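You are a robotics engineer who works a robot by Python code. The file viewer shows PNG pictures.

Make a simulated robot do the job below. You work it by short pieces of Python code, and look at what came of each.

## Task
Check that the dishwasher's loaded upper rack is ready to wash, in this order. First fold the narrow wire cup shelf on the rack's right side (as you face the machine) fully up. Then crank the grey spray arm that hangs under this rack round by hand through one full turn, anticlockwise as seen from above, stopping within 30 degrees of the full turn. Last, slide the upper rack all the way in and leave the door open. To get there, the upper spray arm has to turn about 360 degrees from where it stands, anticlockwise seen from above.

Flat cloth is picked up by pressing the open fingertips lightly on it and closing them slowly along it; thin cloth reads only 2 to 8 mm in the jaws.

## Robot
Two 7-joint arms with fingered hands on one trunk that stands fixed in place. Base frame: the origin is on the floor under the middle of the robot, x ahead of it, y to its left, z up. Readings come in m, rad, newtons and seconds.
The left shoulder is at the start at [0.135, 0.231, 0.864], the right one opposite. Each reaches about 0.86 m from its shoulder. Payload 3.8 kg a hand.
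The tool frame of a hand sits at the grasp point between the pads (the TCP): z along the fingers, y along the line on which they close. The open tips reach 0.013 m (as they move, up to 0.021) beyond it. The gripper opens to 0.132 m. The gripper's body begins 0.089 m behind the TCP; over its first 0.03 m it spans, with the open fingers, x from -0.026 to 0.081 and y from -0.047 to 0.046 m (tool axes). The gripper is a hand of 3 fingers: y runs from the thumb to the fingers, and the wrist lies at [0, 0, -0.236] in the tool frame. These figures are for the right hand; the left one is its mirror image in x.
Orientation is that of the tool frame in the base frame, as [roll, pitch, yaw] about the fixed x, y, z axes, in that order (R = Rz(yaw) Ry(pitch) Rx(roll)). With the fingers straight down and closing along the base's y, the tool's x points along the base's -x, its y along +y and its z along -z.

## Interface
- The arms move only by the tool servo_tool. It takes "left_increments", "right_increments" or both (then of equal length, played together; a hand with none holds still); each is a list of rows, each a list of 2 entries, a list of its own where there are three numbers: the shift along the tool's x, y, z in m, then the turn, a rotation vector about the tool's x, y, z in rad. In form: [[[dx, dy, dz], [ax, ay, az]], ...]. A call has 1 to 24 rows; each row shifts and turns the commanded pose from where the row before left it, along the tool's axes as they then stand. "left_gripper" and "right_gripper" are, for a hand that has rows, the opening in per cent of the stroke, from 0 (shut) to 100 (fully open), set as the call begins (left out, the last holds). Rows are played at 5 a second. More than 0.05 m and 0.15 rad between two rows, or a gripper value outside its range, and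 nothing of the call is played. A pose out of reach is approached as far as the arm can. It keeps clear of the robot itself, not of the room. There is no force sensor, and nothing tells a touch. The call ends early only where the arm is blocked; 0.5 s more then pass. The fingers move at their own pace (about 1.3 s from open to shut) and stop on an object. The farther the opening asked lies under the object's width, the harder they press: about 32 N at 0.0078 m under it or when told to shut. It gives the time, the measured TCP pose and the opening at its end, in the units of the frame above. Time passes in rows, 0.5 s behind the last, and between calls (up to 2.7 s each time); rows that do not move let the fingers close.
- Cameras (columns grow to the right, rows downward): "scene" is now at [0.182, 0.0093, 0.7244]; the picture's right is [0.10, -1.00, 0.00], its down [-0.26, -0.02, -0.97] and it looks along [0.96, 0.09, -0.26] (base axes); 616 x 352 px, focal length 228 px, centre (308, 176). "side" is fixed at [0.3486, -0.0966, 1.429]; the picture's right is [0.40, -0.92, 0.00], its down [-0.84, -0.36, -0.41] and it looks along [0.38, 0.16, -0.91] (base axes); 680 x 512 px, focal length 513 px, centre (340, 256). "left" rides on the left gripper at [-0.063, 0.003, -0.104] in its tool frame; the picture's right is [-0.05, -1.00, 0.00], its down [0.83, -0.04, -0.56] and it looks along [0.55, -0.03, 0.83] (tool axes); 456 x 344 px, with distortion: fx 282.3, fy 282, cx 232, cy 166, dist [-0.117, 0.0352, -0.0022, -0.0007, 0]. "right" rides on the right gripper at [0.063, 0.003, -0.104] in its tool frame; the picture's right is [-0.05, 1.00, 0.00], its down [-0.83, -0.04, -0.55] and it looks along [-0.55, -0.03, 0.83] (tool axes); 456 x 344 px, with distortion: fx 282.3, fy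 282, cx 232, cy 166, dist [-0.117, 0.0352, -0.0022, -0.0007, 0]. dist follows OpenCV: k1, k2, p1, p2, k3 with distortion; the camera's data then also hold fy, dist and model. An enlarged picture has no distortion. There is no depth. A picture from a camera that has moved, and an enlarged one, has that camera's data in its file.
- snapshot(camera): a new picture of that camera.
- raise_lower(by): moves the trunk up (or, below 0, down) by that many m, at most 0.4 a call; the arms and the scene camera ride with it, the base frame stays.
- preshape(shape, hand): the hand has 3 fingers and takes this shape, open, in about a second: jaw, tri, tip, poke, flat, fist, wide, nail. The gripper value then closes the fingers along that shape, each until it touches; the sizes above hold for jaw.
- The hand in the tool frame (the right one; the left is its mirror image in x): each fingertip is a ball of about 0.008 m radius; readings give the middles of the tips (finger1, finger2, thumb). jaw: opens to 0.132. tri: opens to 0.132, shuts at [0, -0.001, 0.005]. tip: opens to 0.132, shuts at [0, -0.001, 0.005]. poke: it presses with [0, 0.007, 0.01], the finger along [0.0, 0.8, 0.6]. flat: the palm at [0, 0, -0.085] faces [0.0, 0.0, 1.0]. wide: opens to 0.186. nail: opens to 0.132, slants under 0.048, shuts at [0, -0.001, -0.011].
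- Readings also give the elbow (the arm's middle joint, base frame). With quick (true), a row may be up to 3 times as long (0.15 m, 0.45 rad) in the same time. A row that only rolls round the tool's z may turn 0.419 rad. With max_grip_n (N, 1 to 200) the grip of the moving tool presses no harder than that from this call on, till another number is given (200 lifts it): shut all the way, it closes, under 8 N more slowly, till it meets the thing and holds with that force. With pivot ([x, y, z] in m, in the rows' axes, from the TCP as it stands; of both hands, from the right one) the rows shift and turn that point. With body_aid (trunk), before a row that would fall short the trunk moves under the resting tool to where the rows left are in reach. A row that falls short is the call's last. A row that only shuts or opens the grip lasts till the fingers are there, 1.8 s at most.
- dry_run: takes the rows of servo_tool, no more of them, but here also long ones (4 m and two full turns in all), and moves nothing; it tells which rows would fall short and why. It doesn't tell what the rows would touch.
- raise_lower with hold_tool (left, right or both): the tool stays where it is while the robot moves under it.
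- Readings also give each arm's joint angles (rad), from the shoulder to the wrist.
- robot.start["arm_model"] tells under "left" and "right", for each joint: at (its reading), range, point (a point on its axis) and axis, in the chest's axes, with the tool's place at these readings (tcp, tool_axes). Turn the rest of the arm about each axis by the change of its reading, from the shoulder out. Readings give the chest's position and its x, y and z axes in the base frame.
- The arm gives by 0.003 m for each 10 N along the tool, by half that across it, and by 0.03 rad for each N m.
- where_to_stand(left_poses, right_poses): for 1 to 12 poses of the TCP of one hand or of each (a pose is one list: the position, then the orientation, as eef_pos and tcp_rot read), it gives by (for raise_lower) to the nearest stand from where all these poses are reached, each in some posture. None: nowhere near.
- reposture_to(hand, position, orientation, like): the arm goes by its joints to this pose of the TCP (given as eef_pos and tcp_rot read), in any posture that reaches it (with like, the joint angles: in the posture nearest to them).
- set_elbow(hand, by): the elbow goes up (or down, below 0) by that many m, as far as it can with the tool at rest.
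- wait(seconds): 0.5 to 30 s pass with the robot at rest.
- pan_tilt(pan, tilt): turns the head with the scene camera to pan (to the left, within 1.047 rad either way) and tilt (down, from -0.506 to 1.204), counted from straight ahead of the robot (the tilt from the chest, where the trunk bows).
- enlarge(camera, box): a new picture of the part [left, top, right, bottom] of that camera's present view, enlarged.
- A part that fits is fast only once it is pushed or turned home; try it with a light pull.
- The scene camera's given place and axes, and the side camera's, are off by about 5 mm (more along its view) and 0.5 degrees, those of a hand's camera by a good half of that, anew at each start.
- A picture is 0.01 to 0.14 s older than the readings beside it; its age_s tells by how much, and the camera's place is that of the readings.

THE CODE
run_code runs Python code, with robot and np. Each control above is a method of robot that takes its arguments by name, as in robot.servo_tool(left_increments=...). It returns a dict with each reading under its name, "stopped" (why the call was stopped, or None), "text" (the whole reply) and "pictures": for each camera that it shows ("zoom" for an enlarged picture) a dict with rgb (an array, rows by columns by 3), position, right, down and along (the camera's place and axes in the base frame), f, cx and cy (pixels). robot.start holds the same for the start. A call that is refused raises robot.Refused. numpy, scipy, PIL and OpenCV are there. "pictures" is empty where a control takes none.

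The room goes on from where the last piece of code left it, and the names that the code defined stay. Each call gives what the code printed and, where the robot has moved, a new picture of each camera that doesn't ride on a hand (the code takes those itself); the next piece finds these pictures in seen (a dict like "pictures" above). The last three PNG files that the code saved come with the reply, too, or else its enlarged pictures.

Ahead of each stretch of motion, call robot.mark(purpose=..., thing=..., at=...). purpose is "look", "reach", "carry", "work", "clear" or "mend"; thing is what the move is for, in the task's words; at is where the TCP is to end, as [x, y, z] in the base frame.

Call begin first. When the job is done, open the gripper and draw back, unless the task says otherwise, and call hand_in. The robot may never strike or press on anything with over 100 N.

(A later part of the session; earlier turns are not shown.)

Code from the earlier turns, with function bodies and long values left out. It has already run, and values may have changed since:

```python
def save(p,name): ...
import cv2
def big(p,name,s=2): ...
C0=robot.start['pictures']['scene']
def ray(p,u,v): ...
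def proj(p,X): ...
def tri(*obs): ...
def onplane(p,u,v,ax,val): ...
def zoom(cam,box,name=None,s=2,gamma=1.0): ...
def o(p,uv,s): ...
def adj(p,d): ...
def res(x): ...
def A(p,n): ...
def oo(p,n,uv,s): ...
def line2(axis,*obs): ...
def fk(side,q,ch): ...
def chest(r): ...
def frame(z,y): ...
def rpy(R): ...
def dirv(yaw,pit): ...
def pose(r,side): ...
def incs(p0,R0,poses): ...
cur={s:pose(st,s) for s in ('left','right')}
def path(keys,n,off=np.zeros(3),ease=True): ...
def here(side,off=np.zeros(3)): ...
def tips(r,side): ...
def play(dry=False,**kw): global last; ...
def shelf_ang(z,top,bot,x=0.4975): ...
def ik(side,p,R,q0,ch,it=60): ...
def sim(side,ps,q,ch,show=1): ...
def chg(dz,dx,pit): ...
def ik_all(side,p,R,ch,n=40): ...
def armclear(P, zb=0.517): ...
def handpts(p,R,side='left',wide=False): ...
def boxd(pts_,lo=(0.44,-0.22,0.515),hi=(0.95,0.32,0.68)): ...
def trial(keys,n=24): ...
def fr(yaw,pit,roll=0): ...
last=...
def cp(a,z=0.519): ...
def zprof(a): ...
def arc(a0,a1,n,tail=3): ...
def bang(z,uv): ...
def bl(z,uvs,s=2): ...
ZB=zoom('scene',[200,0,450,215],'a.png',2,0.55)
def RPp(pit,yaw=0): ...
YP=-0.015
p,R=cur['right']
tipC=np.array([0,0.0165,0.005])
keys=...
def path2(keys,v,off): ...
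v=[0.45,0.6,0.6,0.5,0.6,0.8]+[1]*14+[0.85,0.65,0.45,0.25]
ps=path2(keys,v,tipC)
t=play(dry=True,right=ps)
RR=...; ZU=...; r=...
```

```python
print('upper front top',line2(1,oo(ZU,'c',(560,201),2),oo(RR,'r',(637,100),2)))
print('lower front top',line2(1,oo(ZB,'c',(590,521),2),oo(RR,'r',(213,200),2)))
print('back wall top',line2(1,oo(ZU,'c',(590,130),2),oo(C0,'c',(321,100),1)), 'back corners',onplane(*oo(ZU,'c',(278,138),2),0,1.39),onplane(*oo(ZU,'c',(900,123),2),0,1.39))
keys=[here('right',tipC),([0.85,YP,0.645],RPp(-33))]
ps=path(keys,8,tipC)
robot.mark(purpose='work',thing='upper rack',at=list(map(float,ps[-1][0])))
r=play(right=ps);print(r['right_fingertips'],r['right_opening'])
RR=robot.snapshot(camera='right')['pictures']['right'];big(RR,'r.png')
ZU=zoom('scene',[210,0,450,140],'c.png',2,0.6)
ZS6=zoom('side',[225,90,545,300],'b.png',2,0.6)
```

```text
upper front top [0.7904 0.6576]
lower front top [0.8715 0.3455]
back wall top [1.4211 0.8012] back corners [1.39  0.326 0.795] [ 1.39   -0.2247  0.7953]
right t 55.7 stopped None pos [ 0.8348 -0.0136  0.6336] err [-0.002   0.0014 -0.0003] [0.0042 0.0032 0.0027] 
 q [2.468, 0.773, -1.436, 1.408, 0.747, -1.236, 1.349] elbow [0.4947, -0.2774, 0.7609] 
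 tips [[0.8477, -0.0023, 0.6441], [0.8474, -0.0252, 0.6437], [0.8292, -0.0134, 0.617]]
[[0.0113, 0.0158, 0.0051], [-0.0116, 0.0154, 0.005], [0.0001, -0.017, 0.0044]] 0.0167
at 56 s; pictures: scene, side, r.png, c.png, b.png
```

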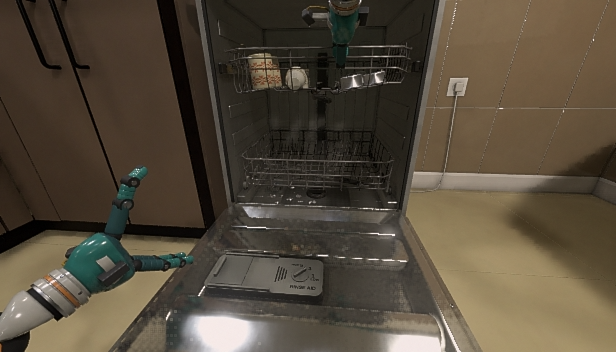

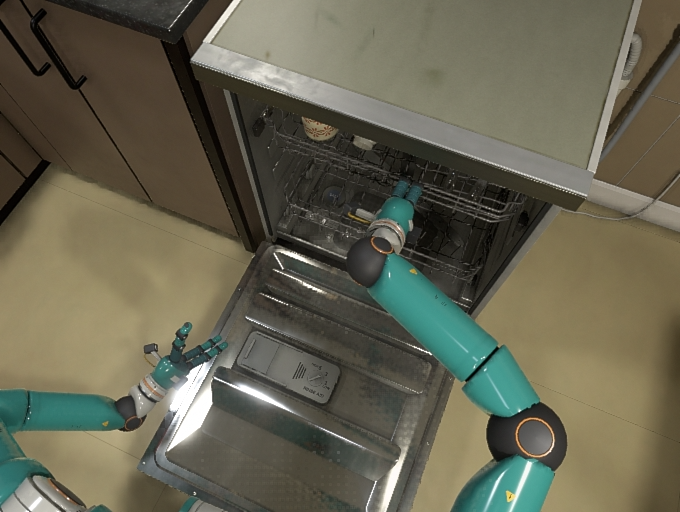

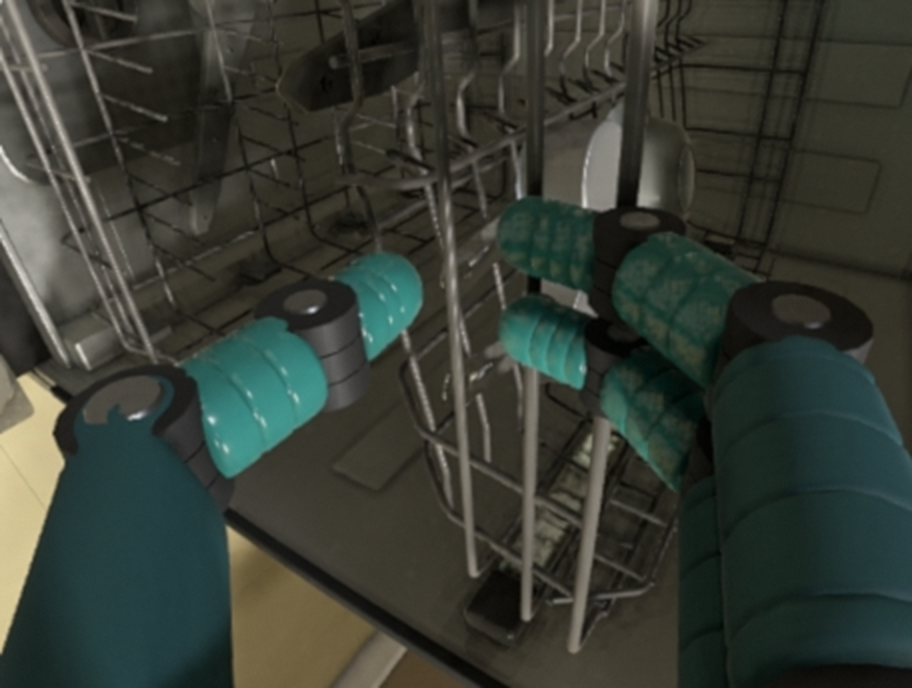

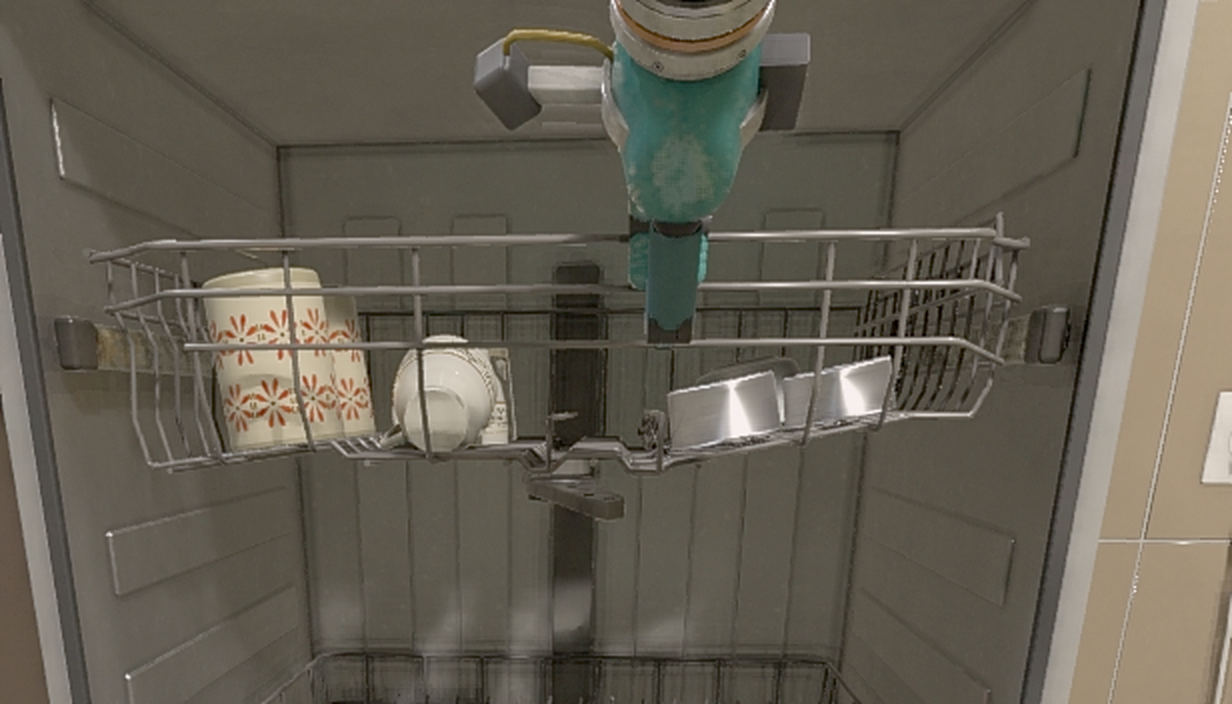

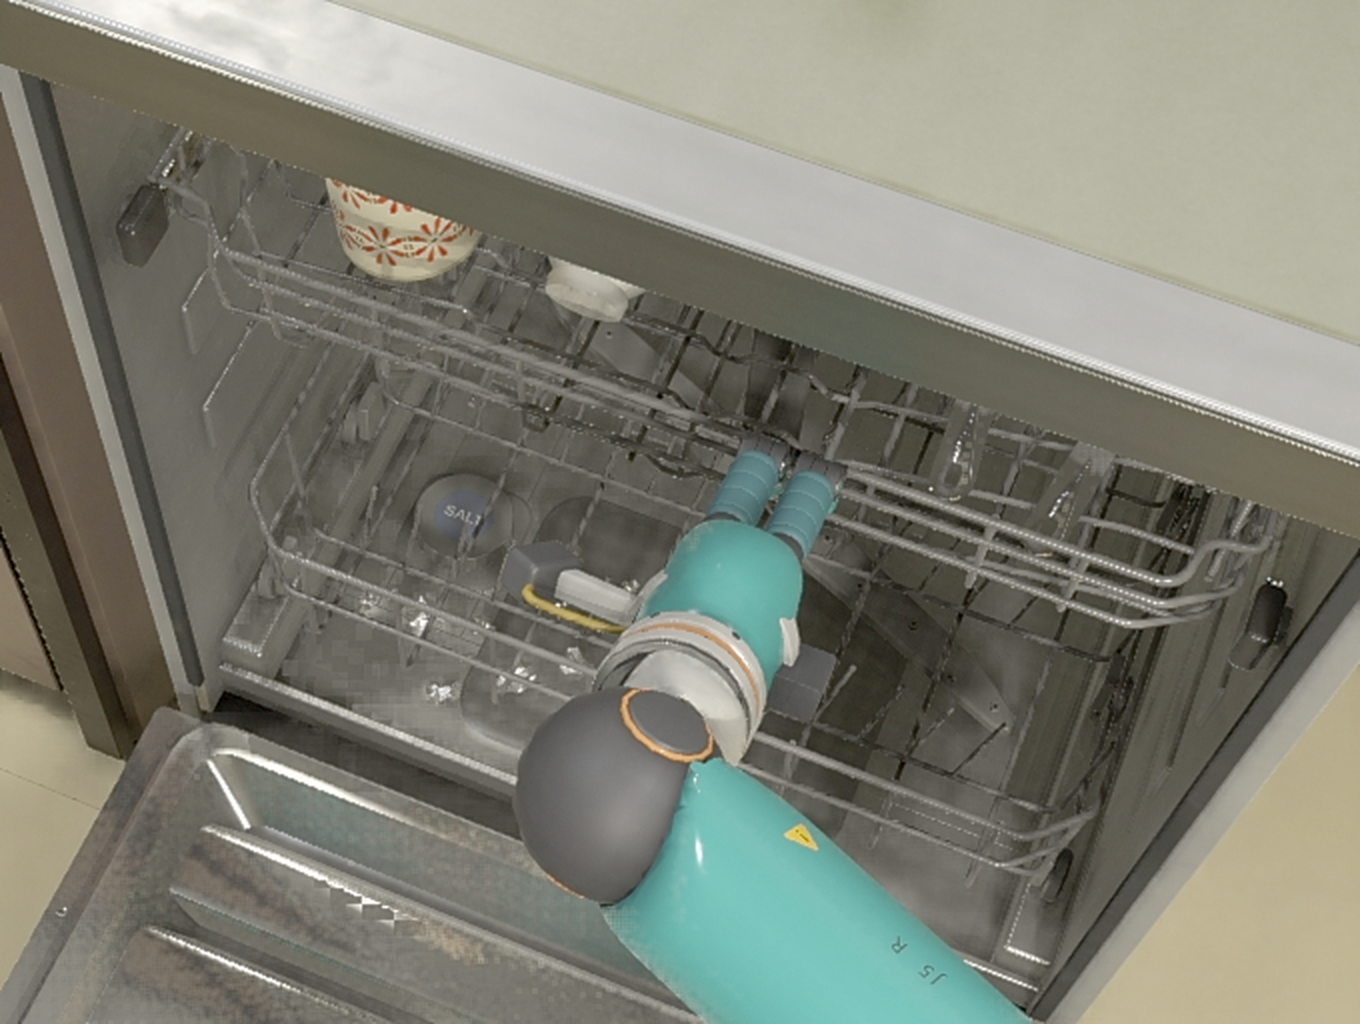

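```python
def rackx(z0,z1,box=(545,265,615,305)):
    g0=cv2.cvtColor(z0['rgb'],cv2.COLOR_RGB2GRAY).astype(np.float32);g1=cv2.cvtColor(z1['rgb'],cv2.COLOR_RGB2GRAY).astype(np.float32)
    p=A(z0,'s');P=onplane(p,1150/2,578/2,2,0.6576);u0=proj(p,P)[0];l,t_,r_,b=box;best=[]
    for dx in np.arange(-0.004,0.06,0.0005):
        s=proj(p,P+[dx,0,-0.0])[0]-u0
        w=cv2.warpAffine(g1,np.float32([[1,0,-s[0]],[0,1,-s[1]]]),g1.shape[::-1])
        best.append((np.corrcoef(g0[t_:b,l:r_].ravel(),w[t_:b,l:r_].ravel())[0,1],dx))
    return max(best)
Zref=ZS6;prev=0
for x in (0.864,0.874,0.882,0.890,0.898):
    ps=path([here('right',tipC),([x,YP,0.645],RPp(-33))],3,tipC)
    robot.mark(purpose='work',thing='upper rack',at=list(map(float,ps[-1][0])))
    step=x-here('right',tipC)[0][0]
    r=play(right=ps);print(r['right_fingertips'])
    Zn=zoom('side',[225,90,545,300],'b.png',2,0.6);c,dx=rackx(Zref,Zn);print('cmd',x,'rack moved',dx,'corr',c)
    if r['stopped'] or dx-prev<step-0.003 or c<0.5: break
    prev=dx
RR=robot.snapshot(camera='right')['pictures']['right'];big(RR,'r.png')
ZU=zoom('scene',[210,0,450,140],'c.png',2,0.6)
```

```text
right t 56.6 stopped None pos [ 0.8488 -0.0135  0.6336] err [-0.002   0.0015 -0.0003] [0.0043 0.0052 0.0002] 
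 q [2.463, 0.75, -1.429, 1.335, 0.752, -1.197, 1.307] elbow [0.4959, -0.2719, 0.7583] 
 tips [[0.8617, -0.0022, 0.6441], [0.8615, -0.0251, 0.6437], [0.8432, -0.0134, 0.617]]
[[0.0113, 0.0158, 0.0051], [-0.0116, 0.0154, 0.005], [0.0001, -0.017, 0.0044]]
cmd 0.864 rack moved 0.014000000000000002 corr 0.8576033980729421
right t 57.7 stopped None pos [ 0.854  -0.0134  0.6361] err [-0.0068  0.0016  0.0022] [-0.0077  0.0056  0.0047] 
 q [2.461, 0.74, -1.426, 1.307, 0.744, -1.183, 1.304] elbow [0.4988, -0.2689, 0.756] 
 tips [[0.864, -0.0015, 0.645], [0.8637, -0.0264, 0.6441], [0.8486, -0.0132, 0.6194]]
[[0.0119, 0.0128, 0.0037], [-0.013, 0.012, 0.0038], [0.0001, -0.017, 0.0044]]
cmd 0.874 rack moved 0.0165 corr 0.7924368008012496
at 58 s; pictures: scene, side, b.png, r.png, c.png
```

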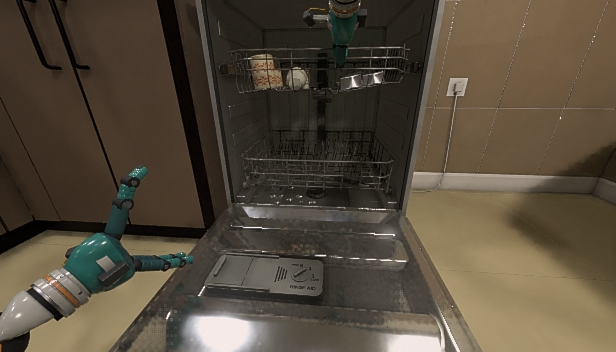

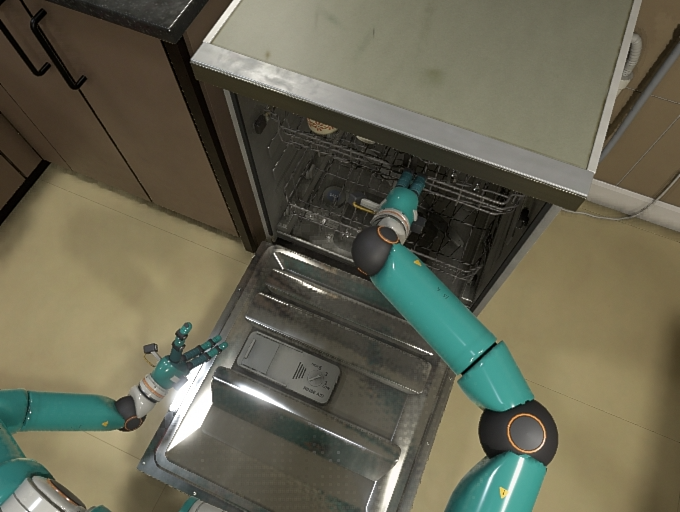

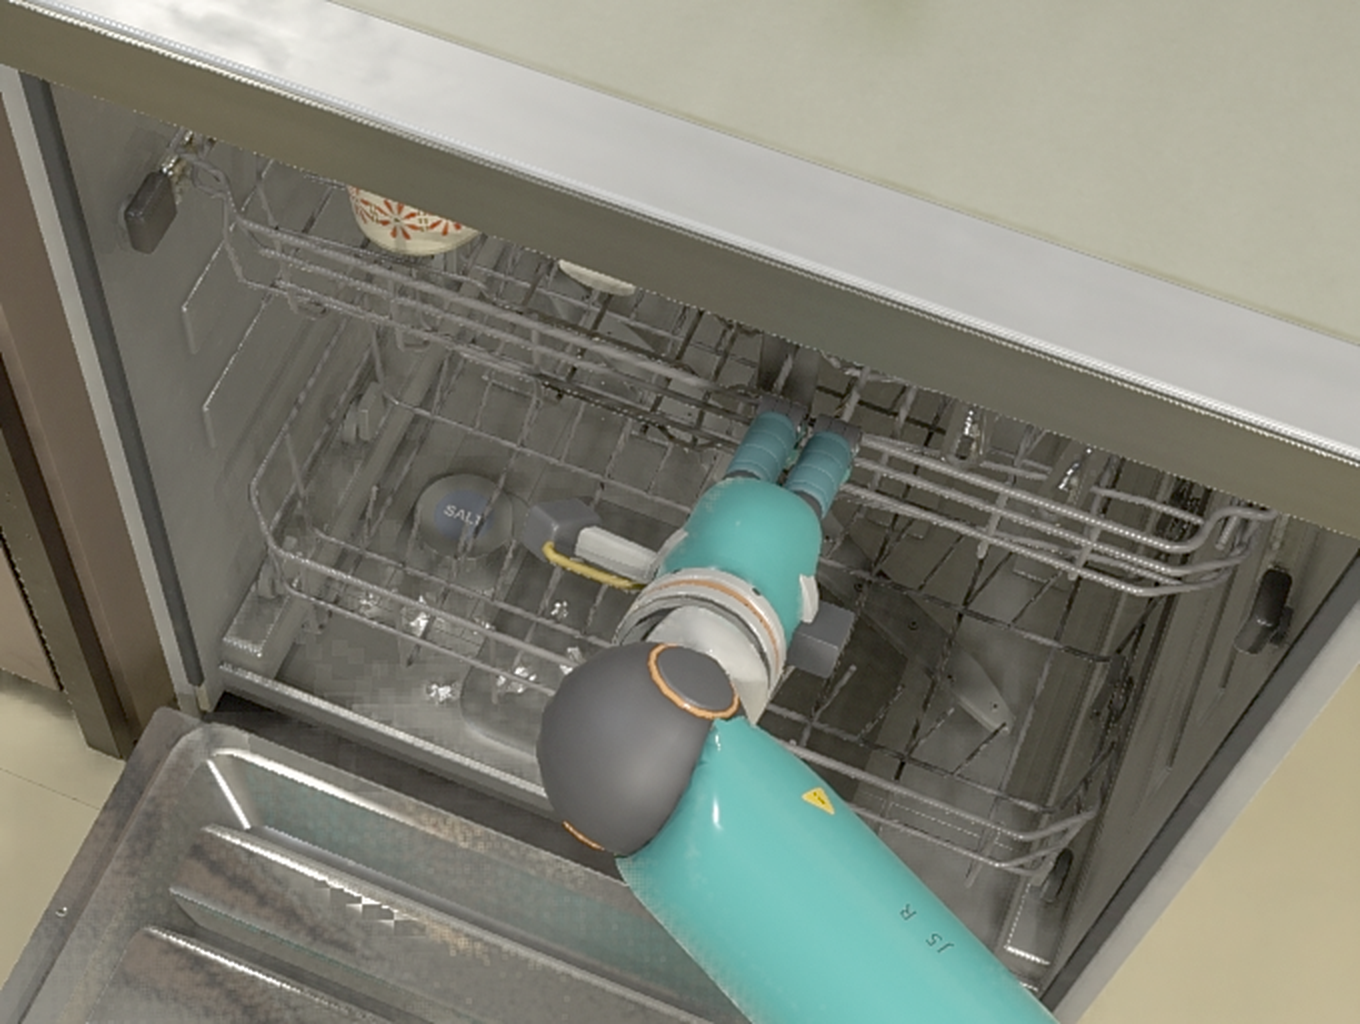

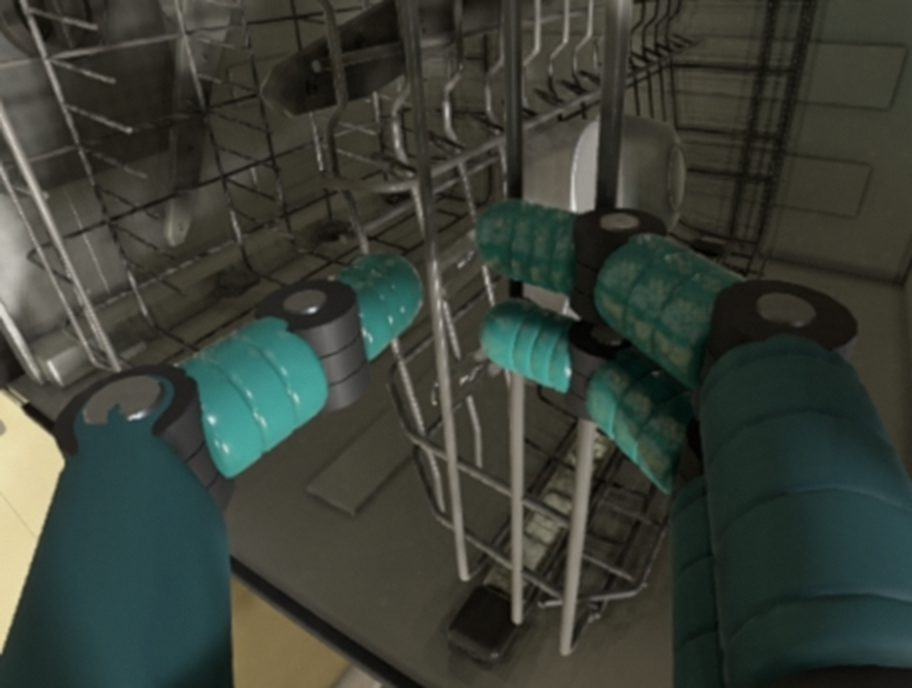

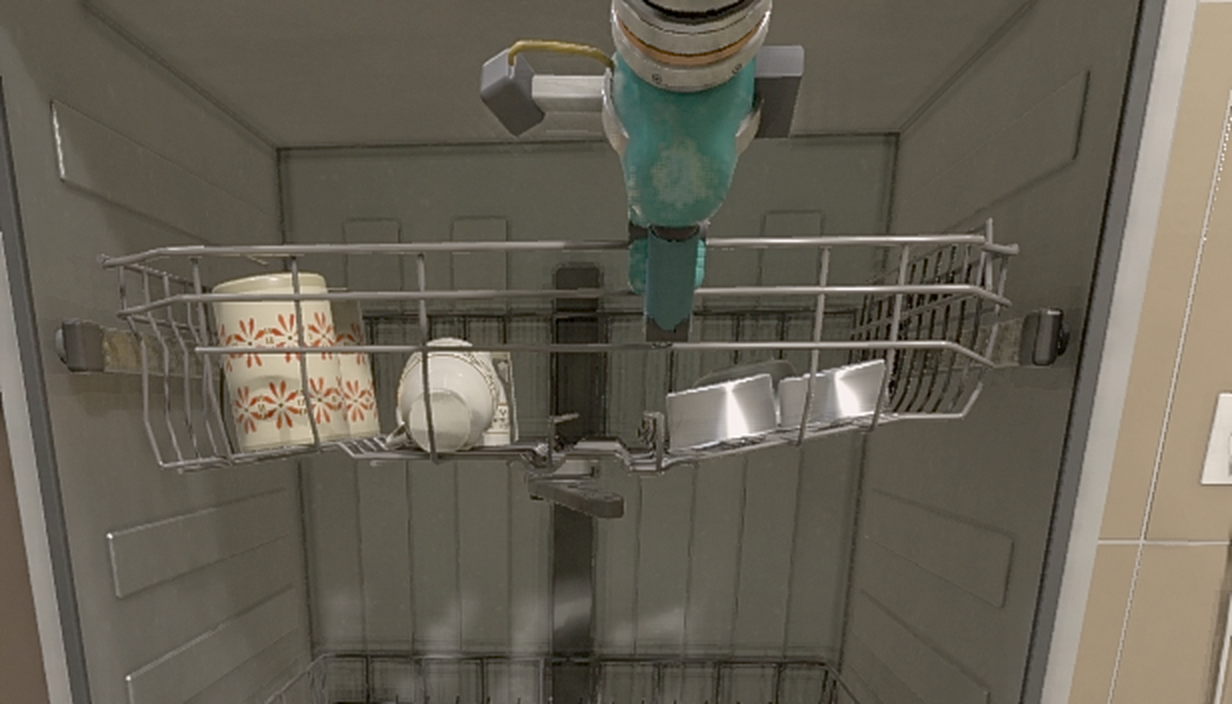

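```python
ps=path([here('right',tipC),([0.879,YP,0.645],RPp(-33))],2,tipC)
robot.mark(purpose='work',thing='upper rack',at=list(map(float,ps[-1][0])))
r=play(right=ps);print(r['right_fingertips'])
Zn2=zoom('side',[225,90,545,300]);print(rackx(Zn,Zn2),rackx(Zref,Zn2))
```

```text
right t 58.6 stopped None pos [ 0.8566 -0.0135  0.6373] err [-0.0092  0.0015  0.0034] [-0.0128  0.0042  0.008 ] 
 q [2.457, 0.738, -1.424, 1.304, 0.735, -1.18, 1.309] elbow [0.497, -0.2671, 0.7542] 
 tips [[0.8651, -0.0019, 0.6451], [0.8657, -0.025, 0.6447], [0.8512, -0.0132, 0.6206]]
[[0.0117, 0.011, 0.0031], [-0.0114, 0.0112, 0.0037], [0.0001, -0.017, 0.0044]]
(np.float64(0.9994605204969503), np.float64(0.0)) (np.float64(0.7925232571895872), np.float64(0.0165))
at 59 s; pictures: scene, side, 176_zoom.png
```

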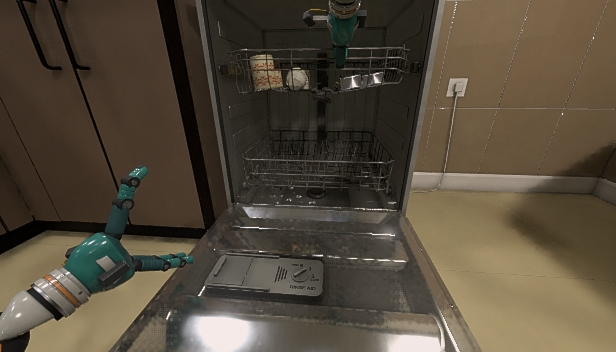

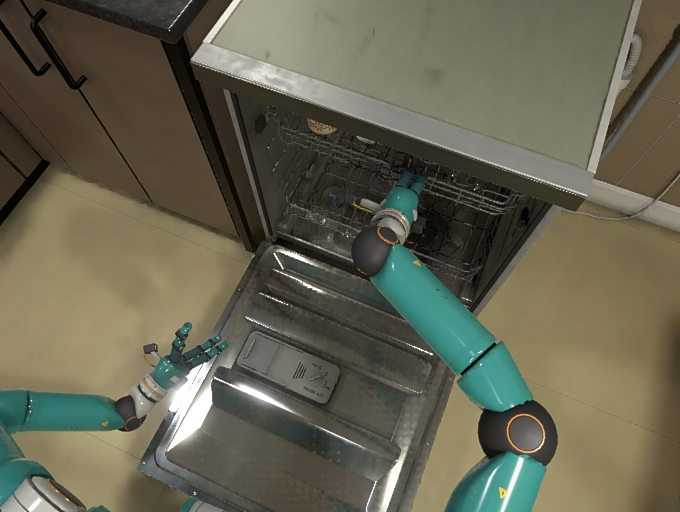

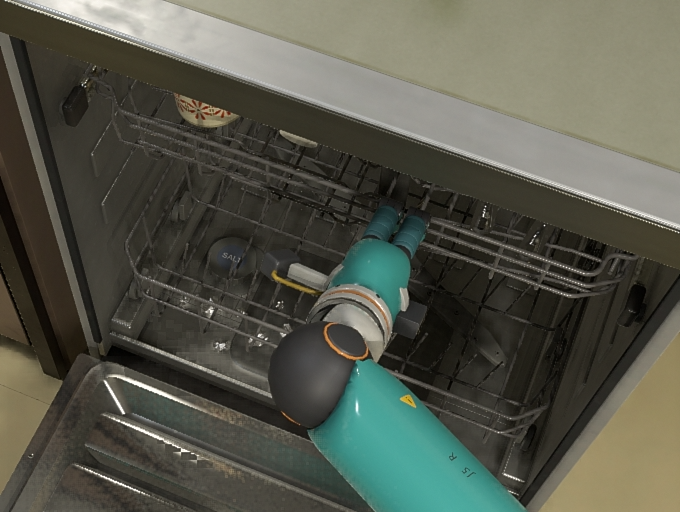

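```python
ps=path([here('right',tipC),([0.80,YP,0.648],RPp(-34))],5,tipC)
psb=path([(np.array([0.80,YP,0.648]),RPp(-34)),([0.62,-0.10,0.68],RPp(-42))],10,tipC)
print(play(dry=True,right=ps+psb))
robot.mark(purpose='clear',thing='upper rack',at=list(map(float,psb[-1][0])))
r=play(right=ps)
r=play(right=psb,right_gripper=100);print(r['right_opening'])
Zn3=zoom('side',[225,90,545,300],'b.png',2,0.6);print(rackx(Zn,Zn3))
ZU=zoom('scene',[210,20,430,130],'c.png',2,0.55)
RR=robot.snapshot(camera='right')['pictures']['right'];ZE=zoom('scene',[365,35,430,95],'a.png',2,0.5)
```

```text
every row is in reach
right fingertips at the last pose, as now bent (base frame): [[0.615, -0.088, 0.677], [0.615, -0.112, 0.676], [0.596, -0.1, 0.656]]
right t 60.0 stopped None pos [ 0.7869 -0.0141  0.6376] err [0.0003 0.0009 0.0005] [-0.0032  0.0038  0.0035] 
 q [2.482, 0.84, -1.417, 1.628, 0.757, -1.368, 1.438] elbow [0.4902, -0.2974, 0.7657] 
 tips [[0.8007, -0.0013, 0.6483], [0.8017, -0.0265, 0.6479], [0.7811, -0.0139, 0.621]]
right t 62.4 stopped None pos [ 0.6044 -0.1002  0.6722] err [-0.0008 -0.0002  0.0011] [-0.0008  0.001  -0.0036] 
 q [2.571, 1.194, -1.26, 2.313, 1.112, -1.698, 1.625] elbow [0.4386, -0.3989, 0.8054] 
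 tips [[0.6582, -0.0885, 0.724], [0.6572, -0.1114, 0.7236], [0.557, -0.101, 0.6137]]
0.1303
(np.float64(0.9992059509272584), np.float64(0.0))
at 62 s; pictures: scene, side, b.png, c.png, a.png
```

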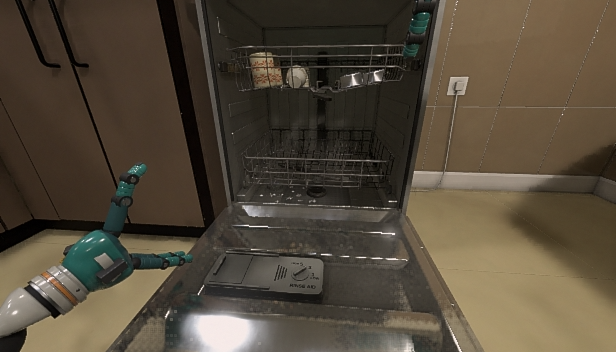

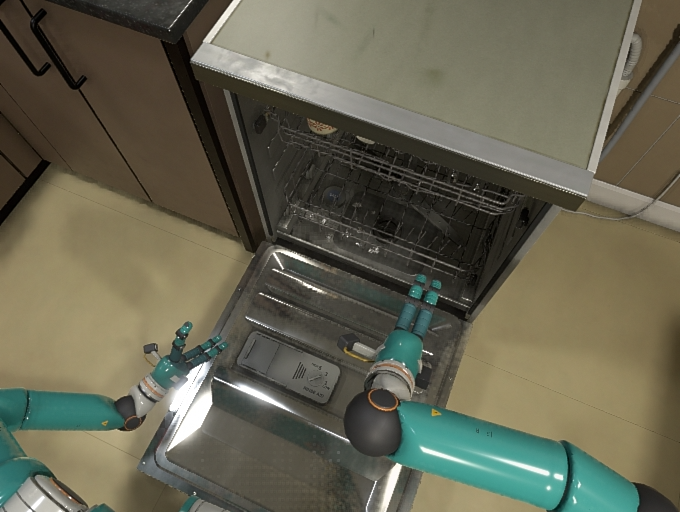

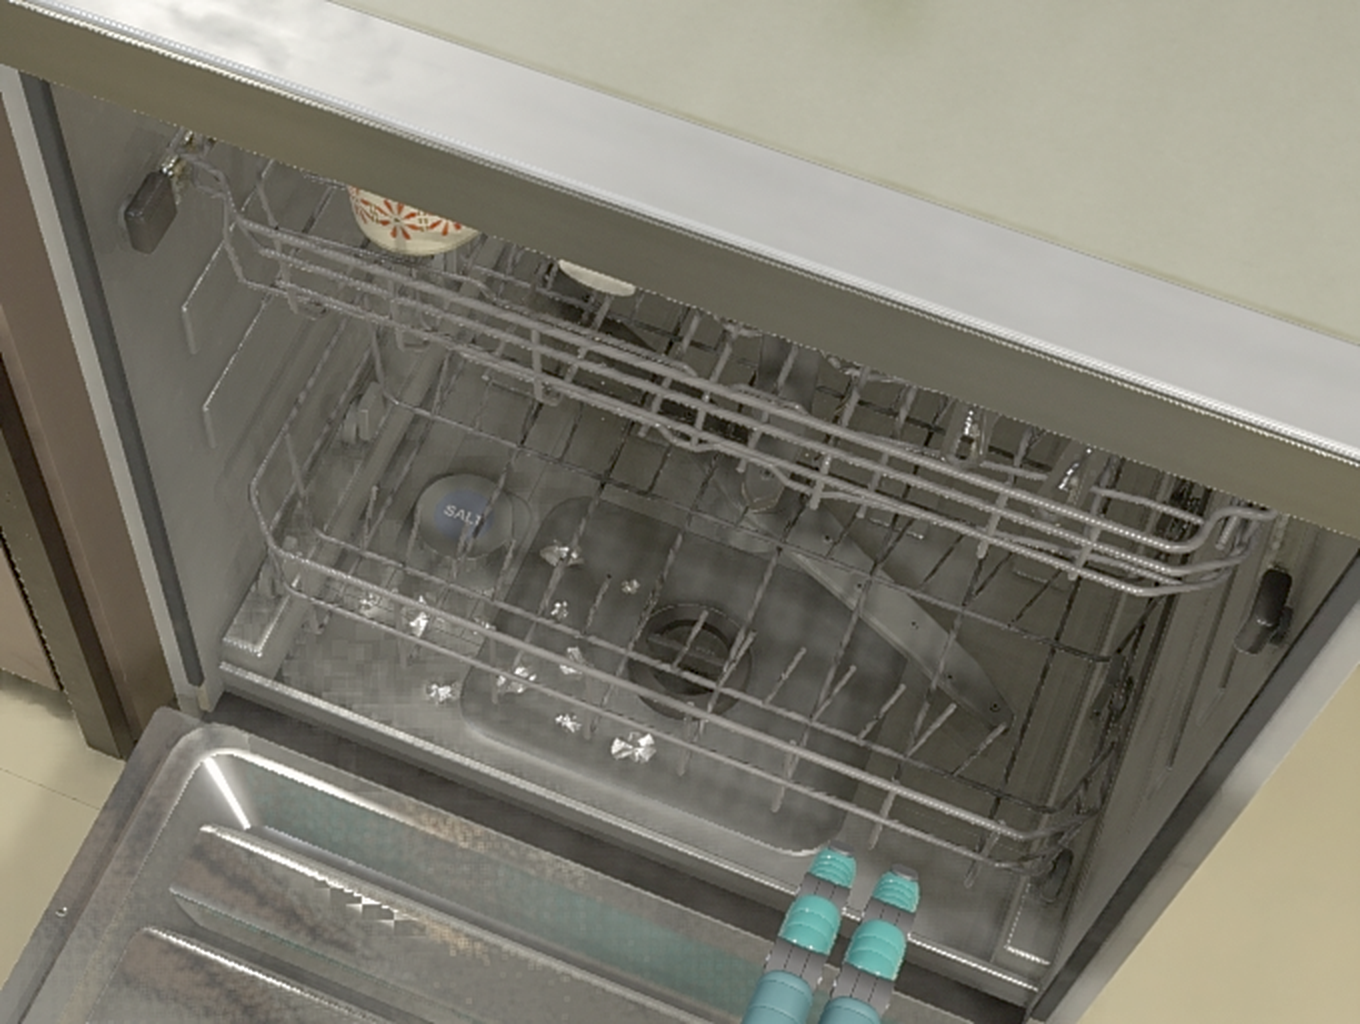

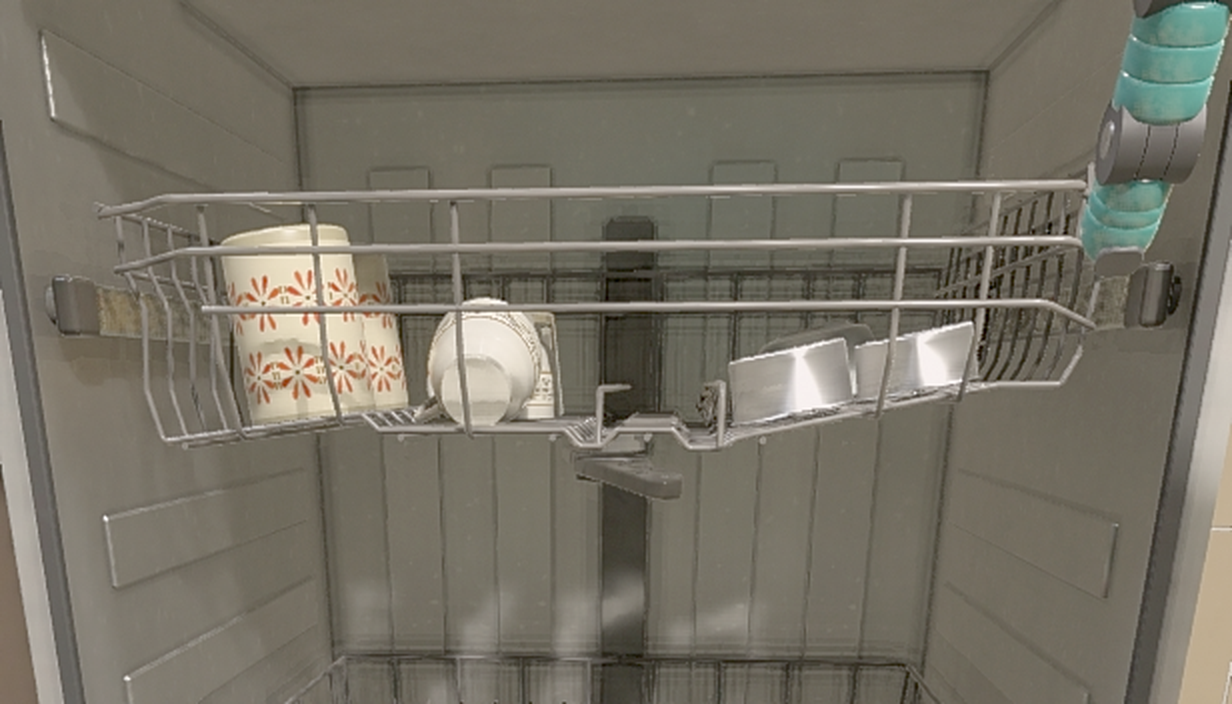

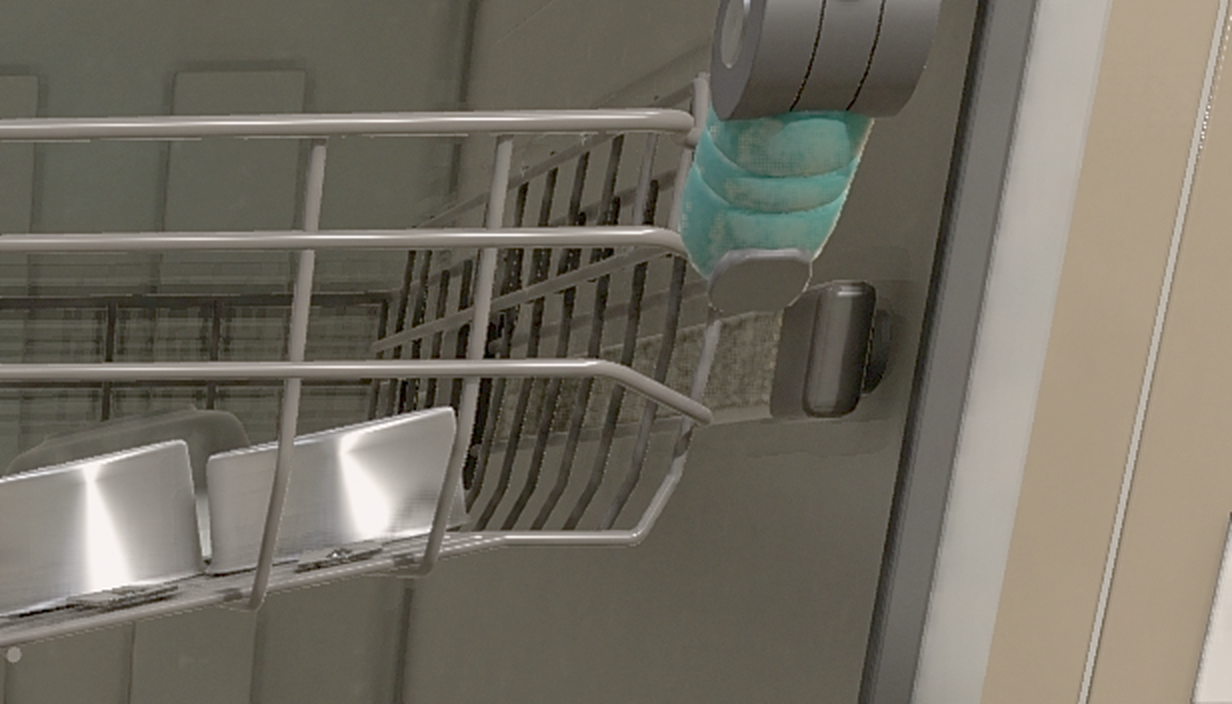

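```python
P=onplane(*oo(ZU,'c',(667,486),2),0,0.4735+0.4355);print(P,180+np.degrees(np.arctan2(0.05-P[1],0.2155)))
print(tips(last,'left'),last['left_opening'],last['right_opening'])
```

```text
[0.909  0.0113 0.5232] 190.1807943600546
[[0.5345 0.3007 0.2493]
 [0.5265 0.2771 0.2499]
 [0.5006 0.3005 0.4506]] 0.1855 0.1303
at 62 s; pictures: none, as the robot has not moved
```

Request:
hand_in()

```text
Handed in.
```

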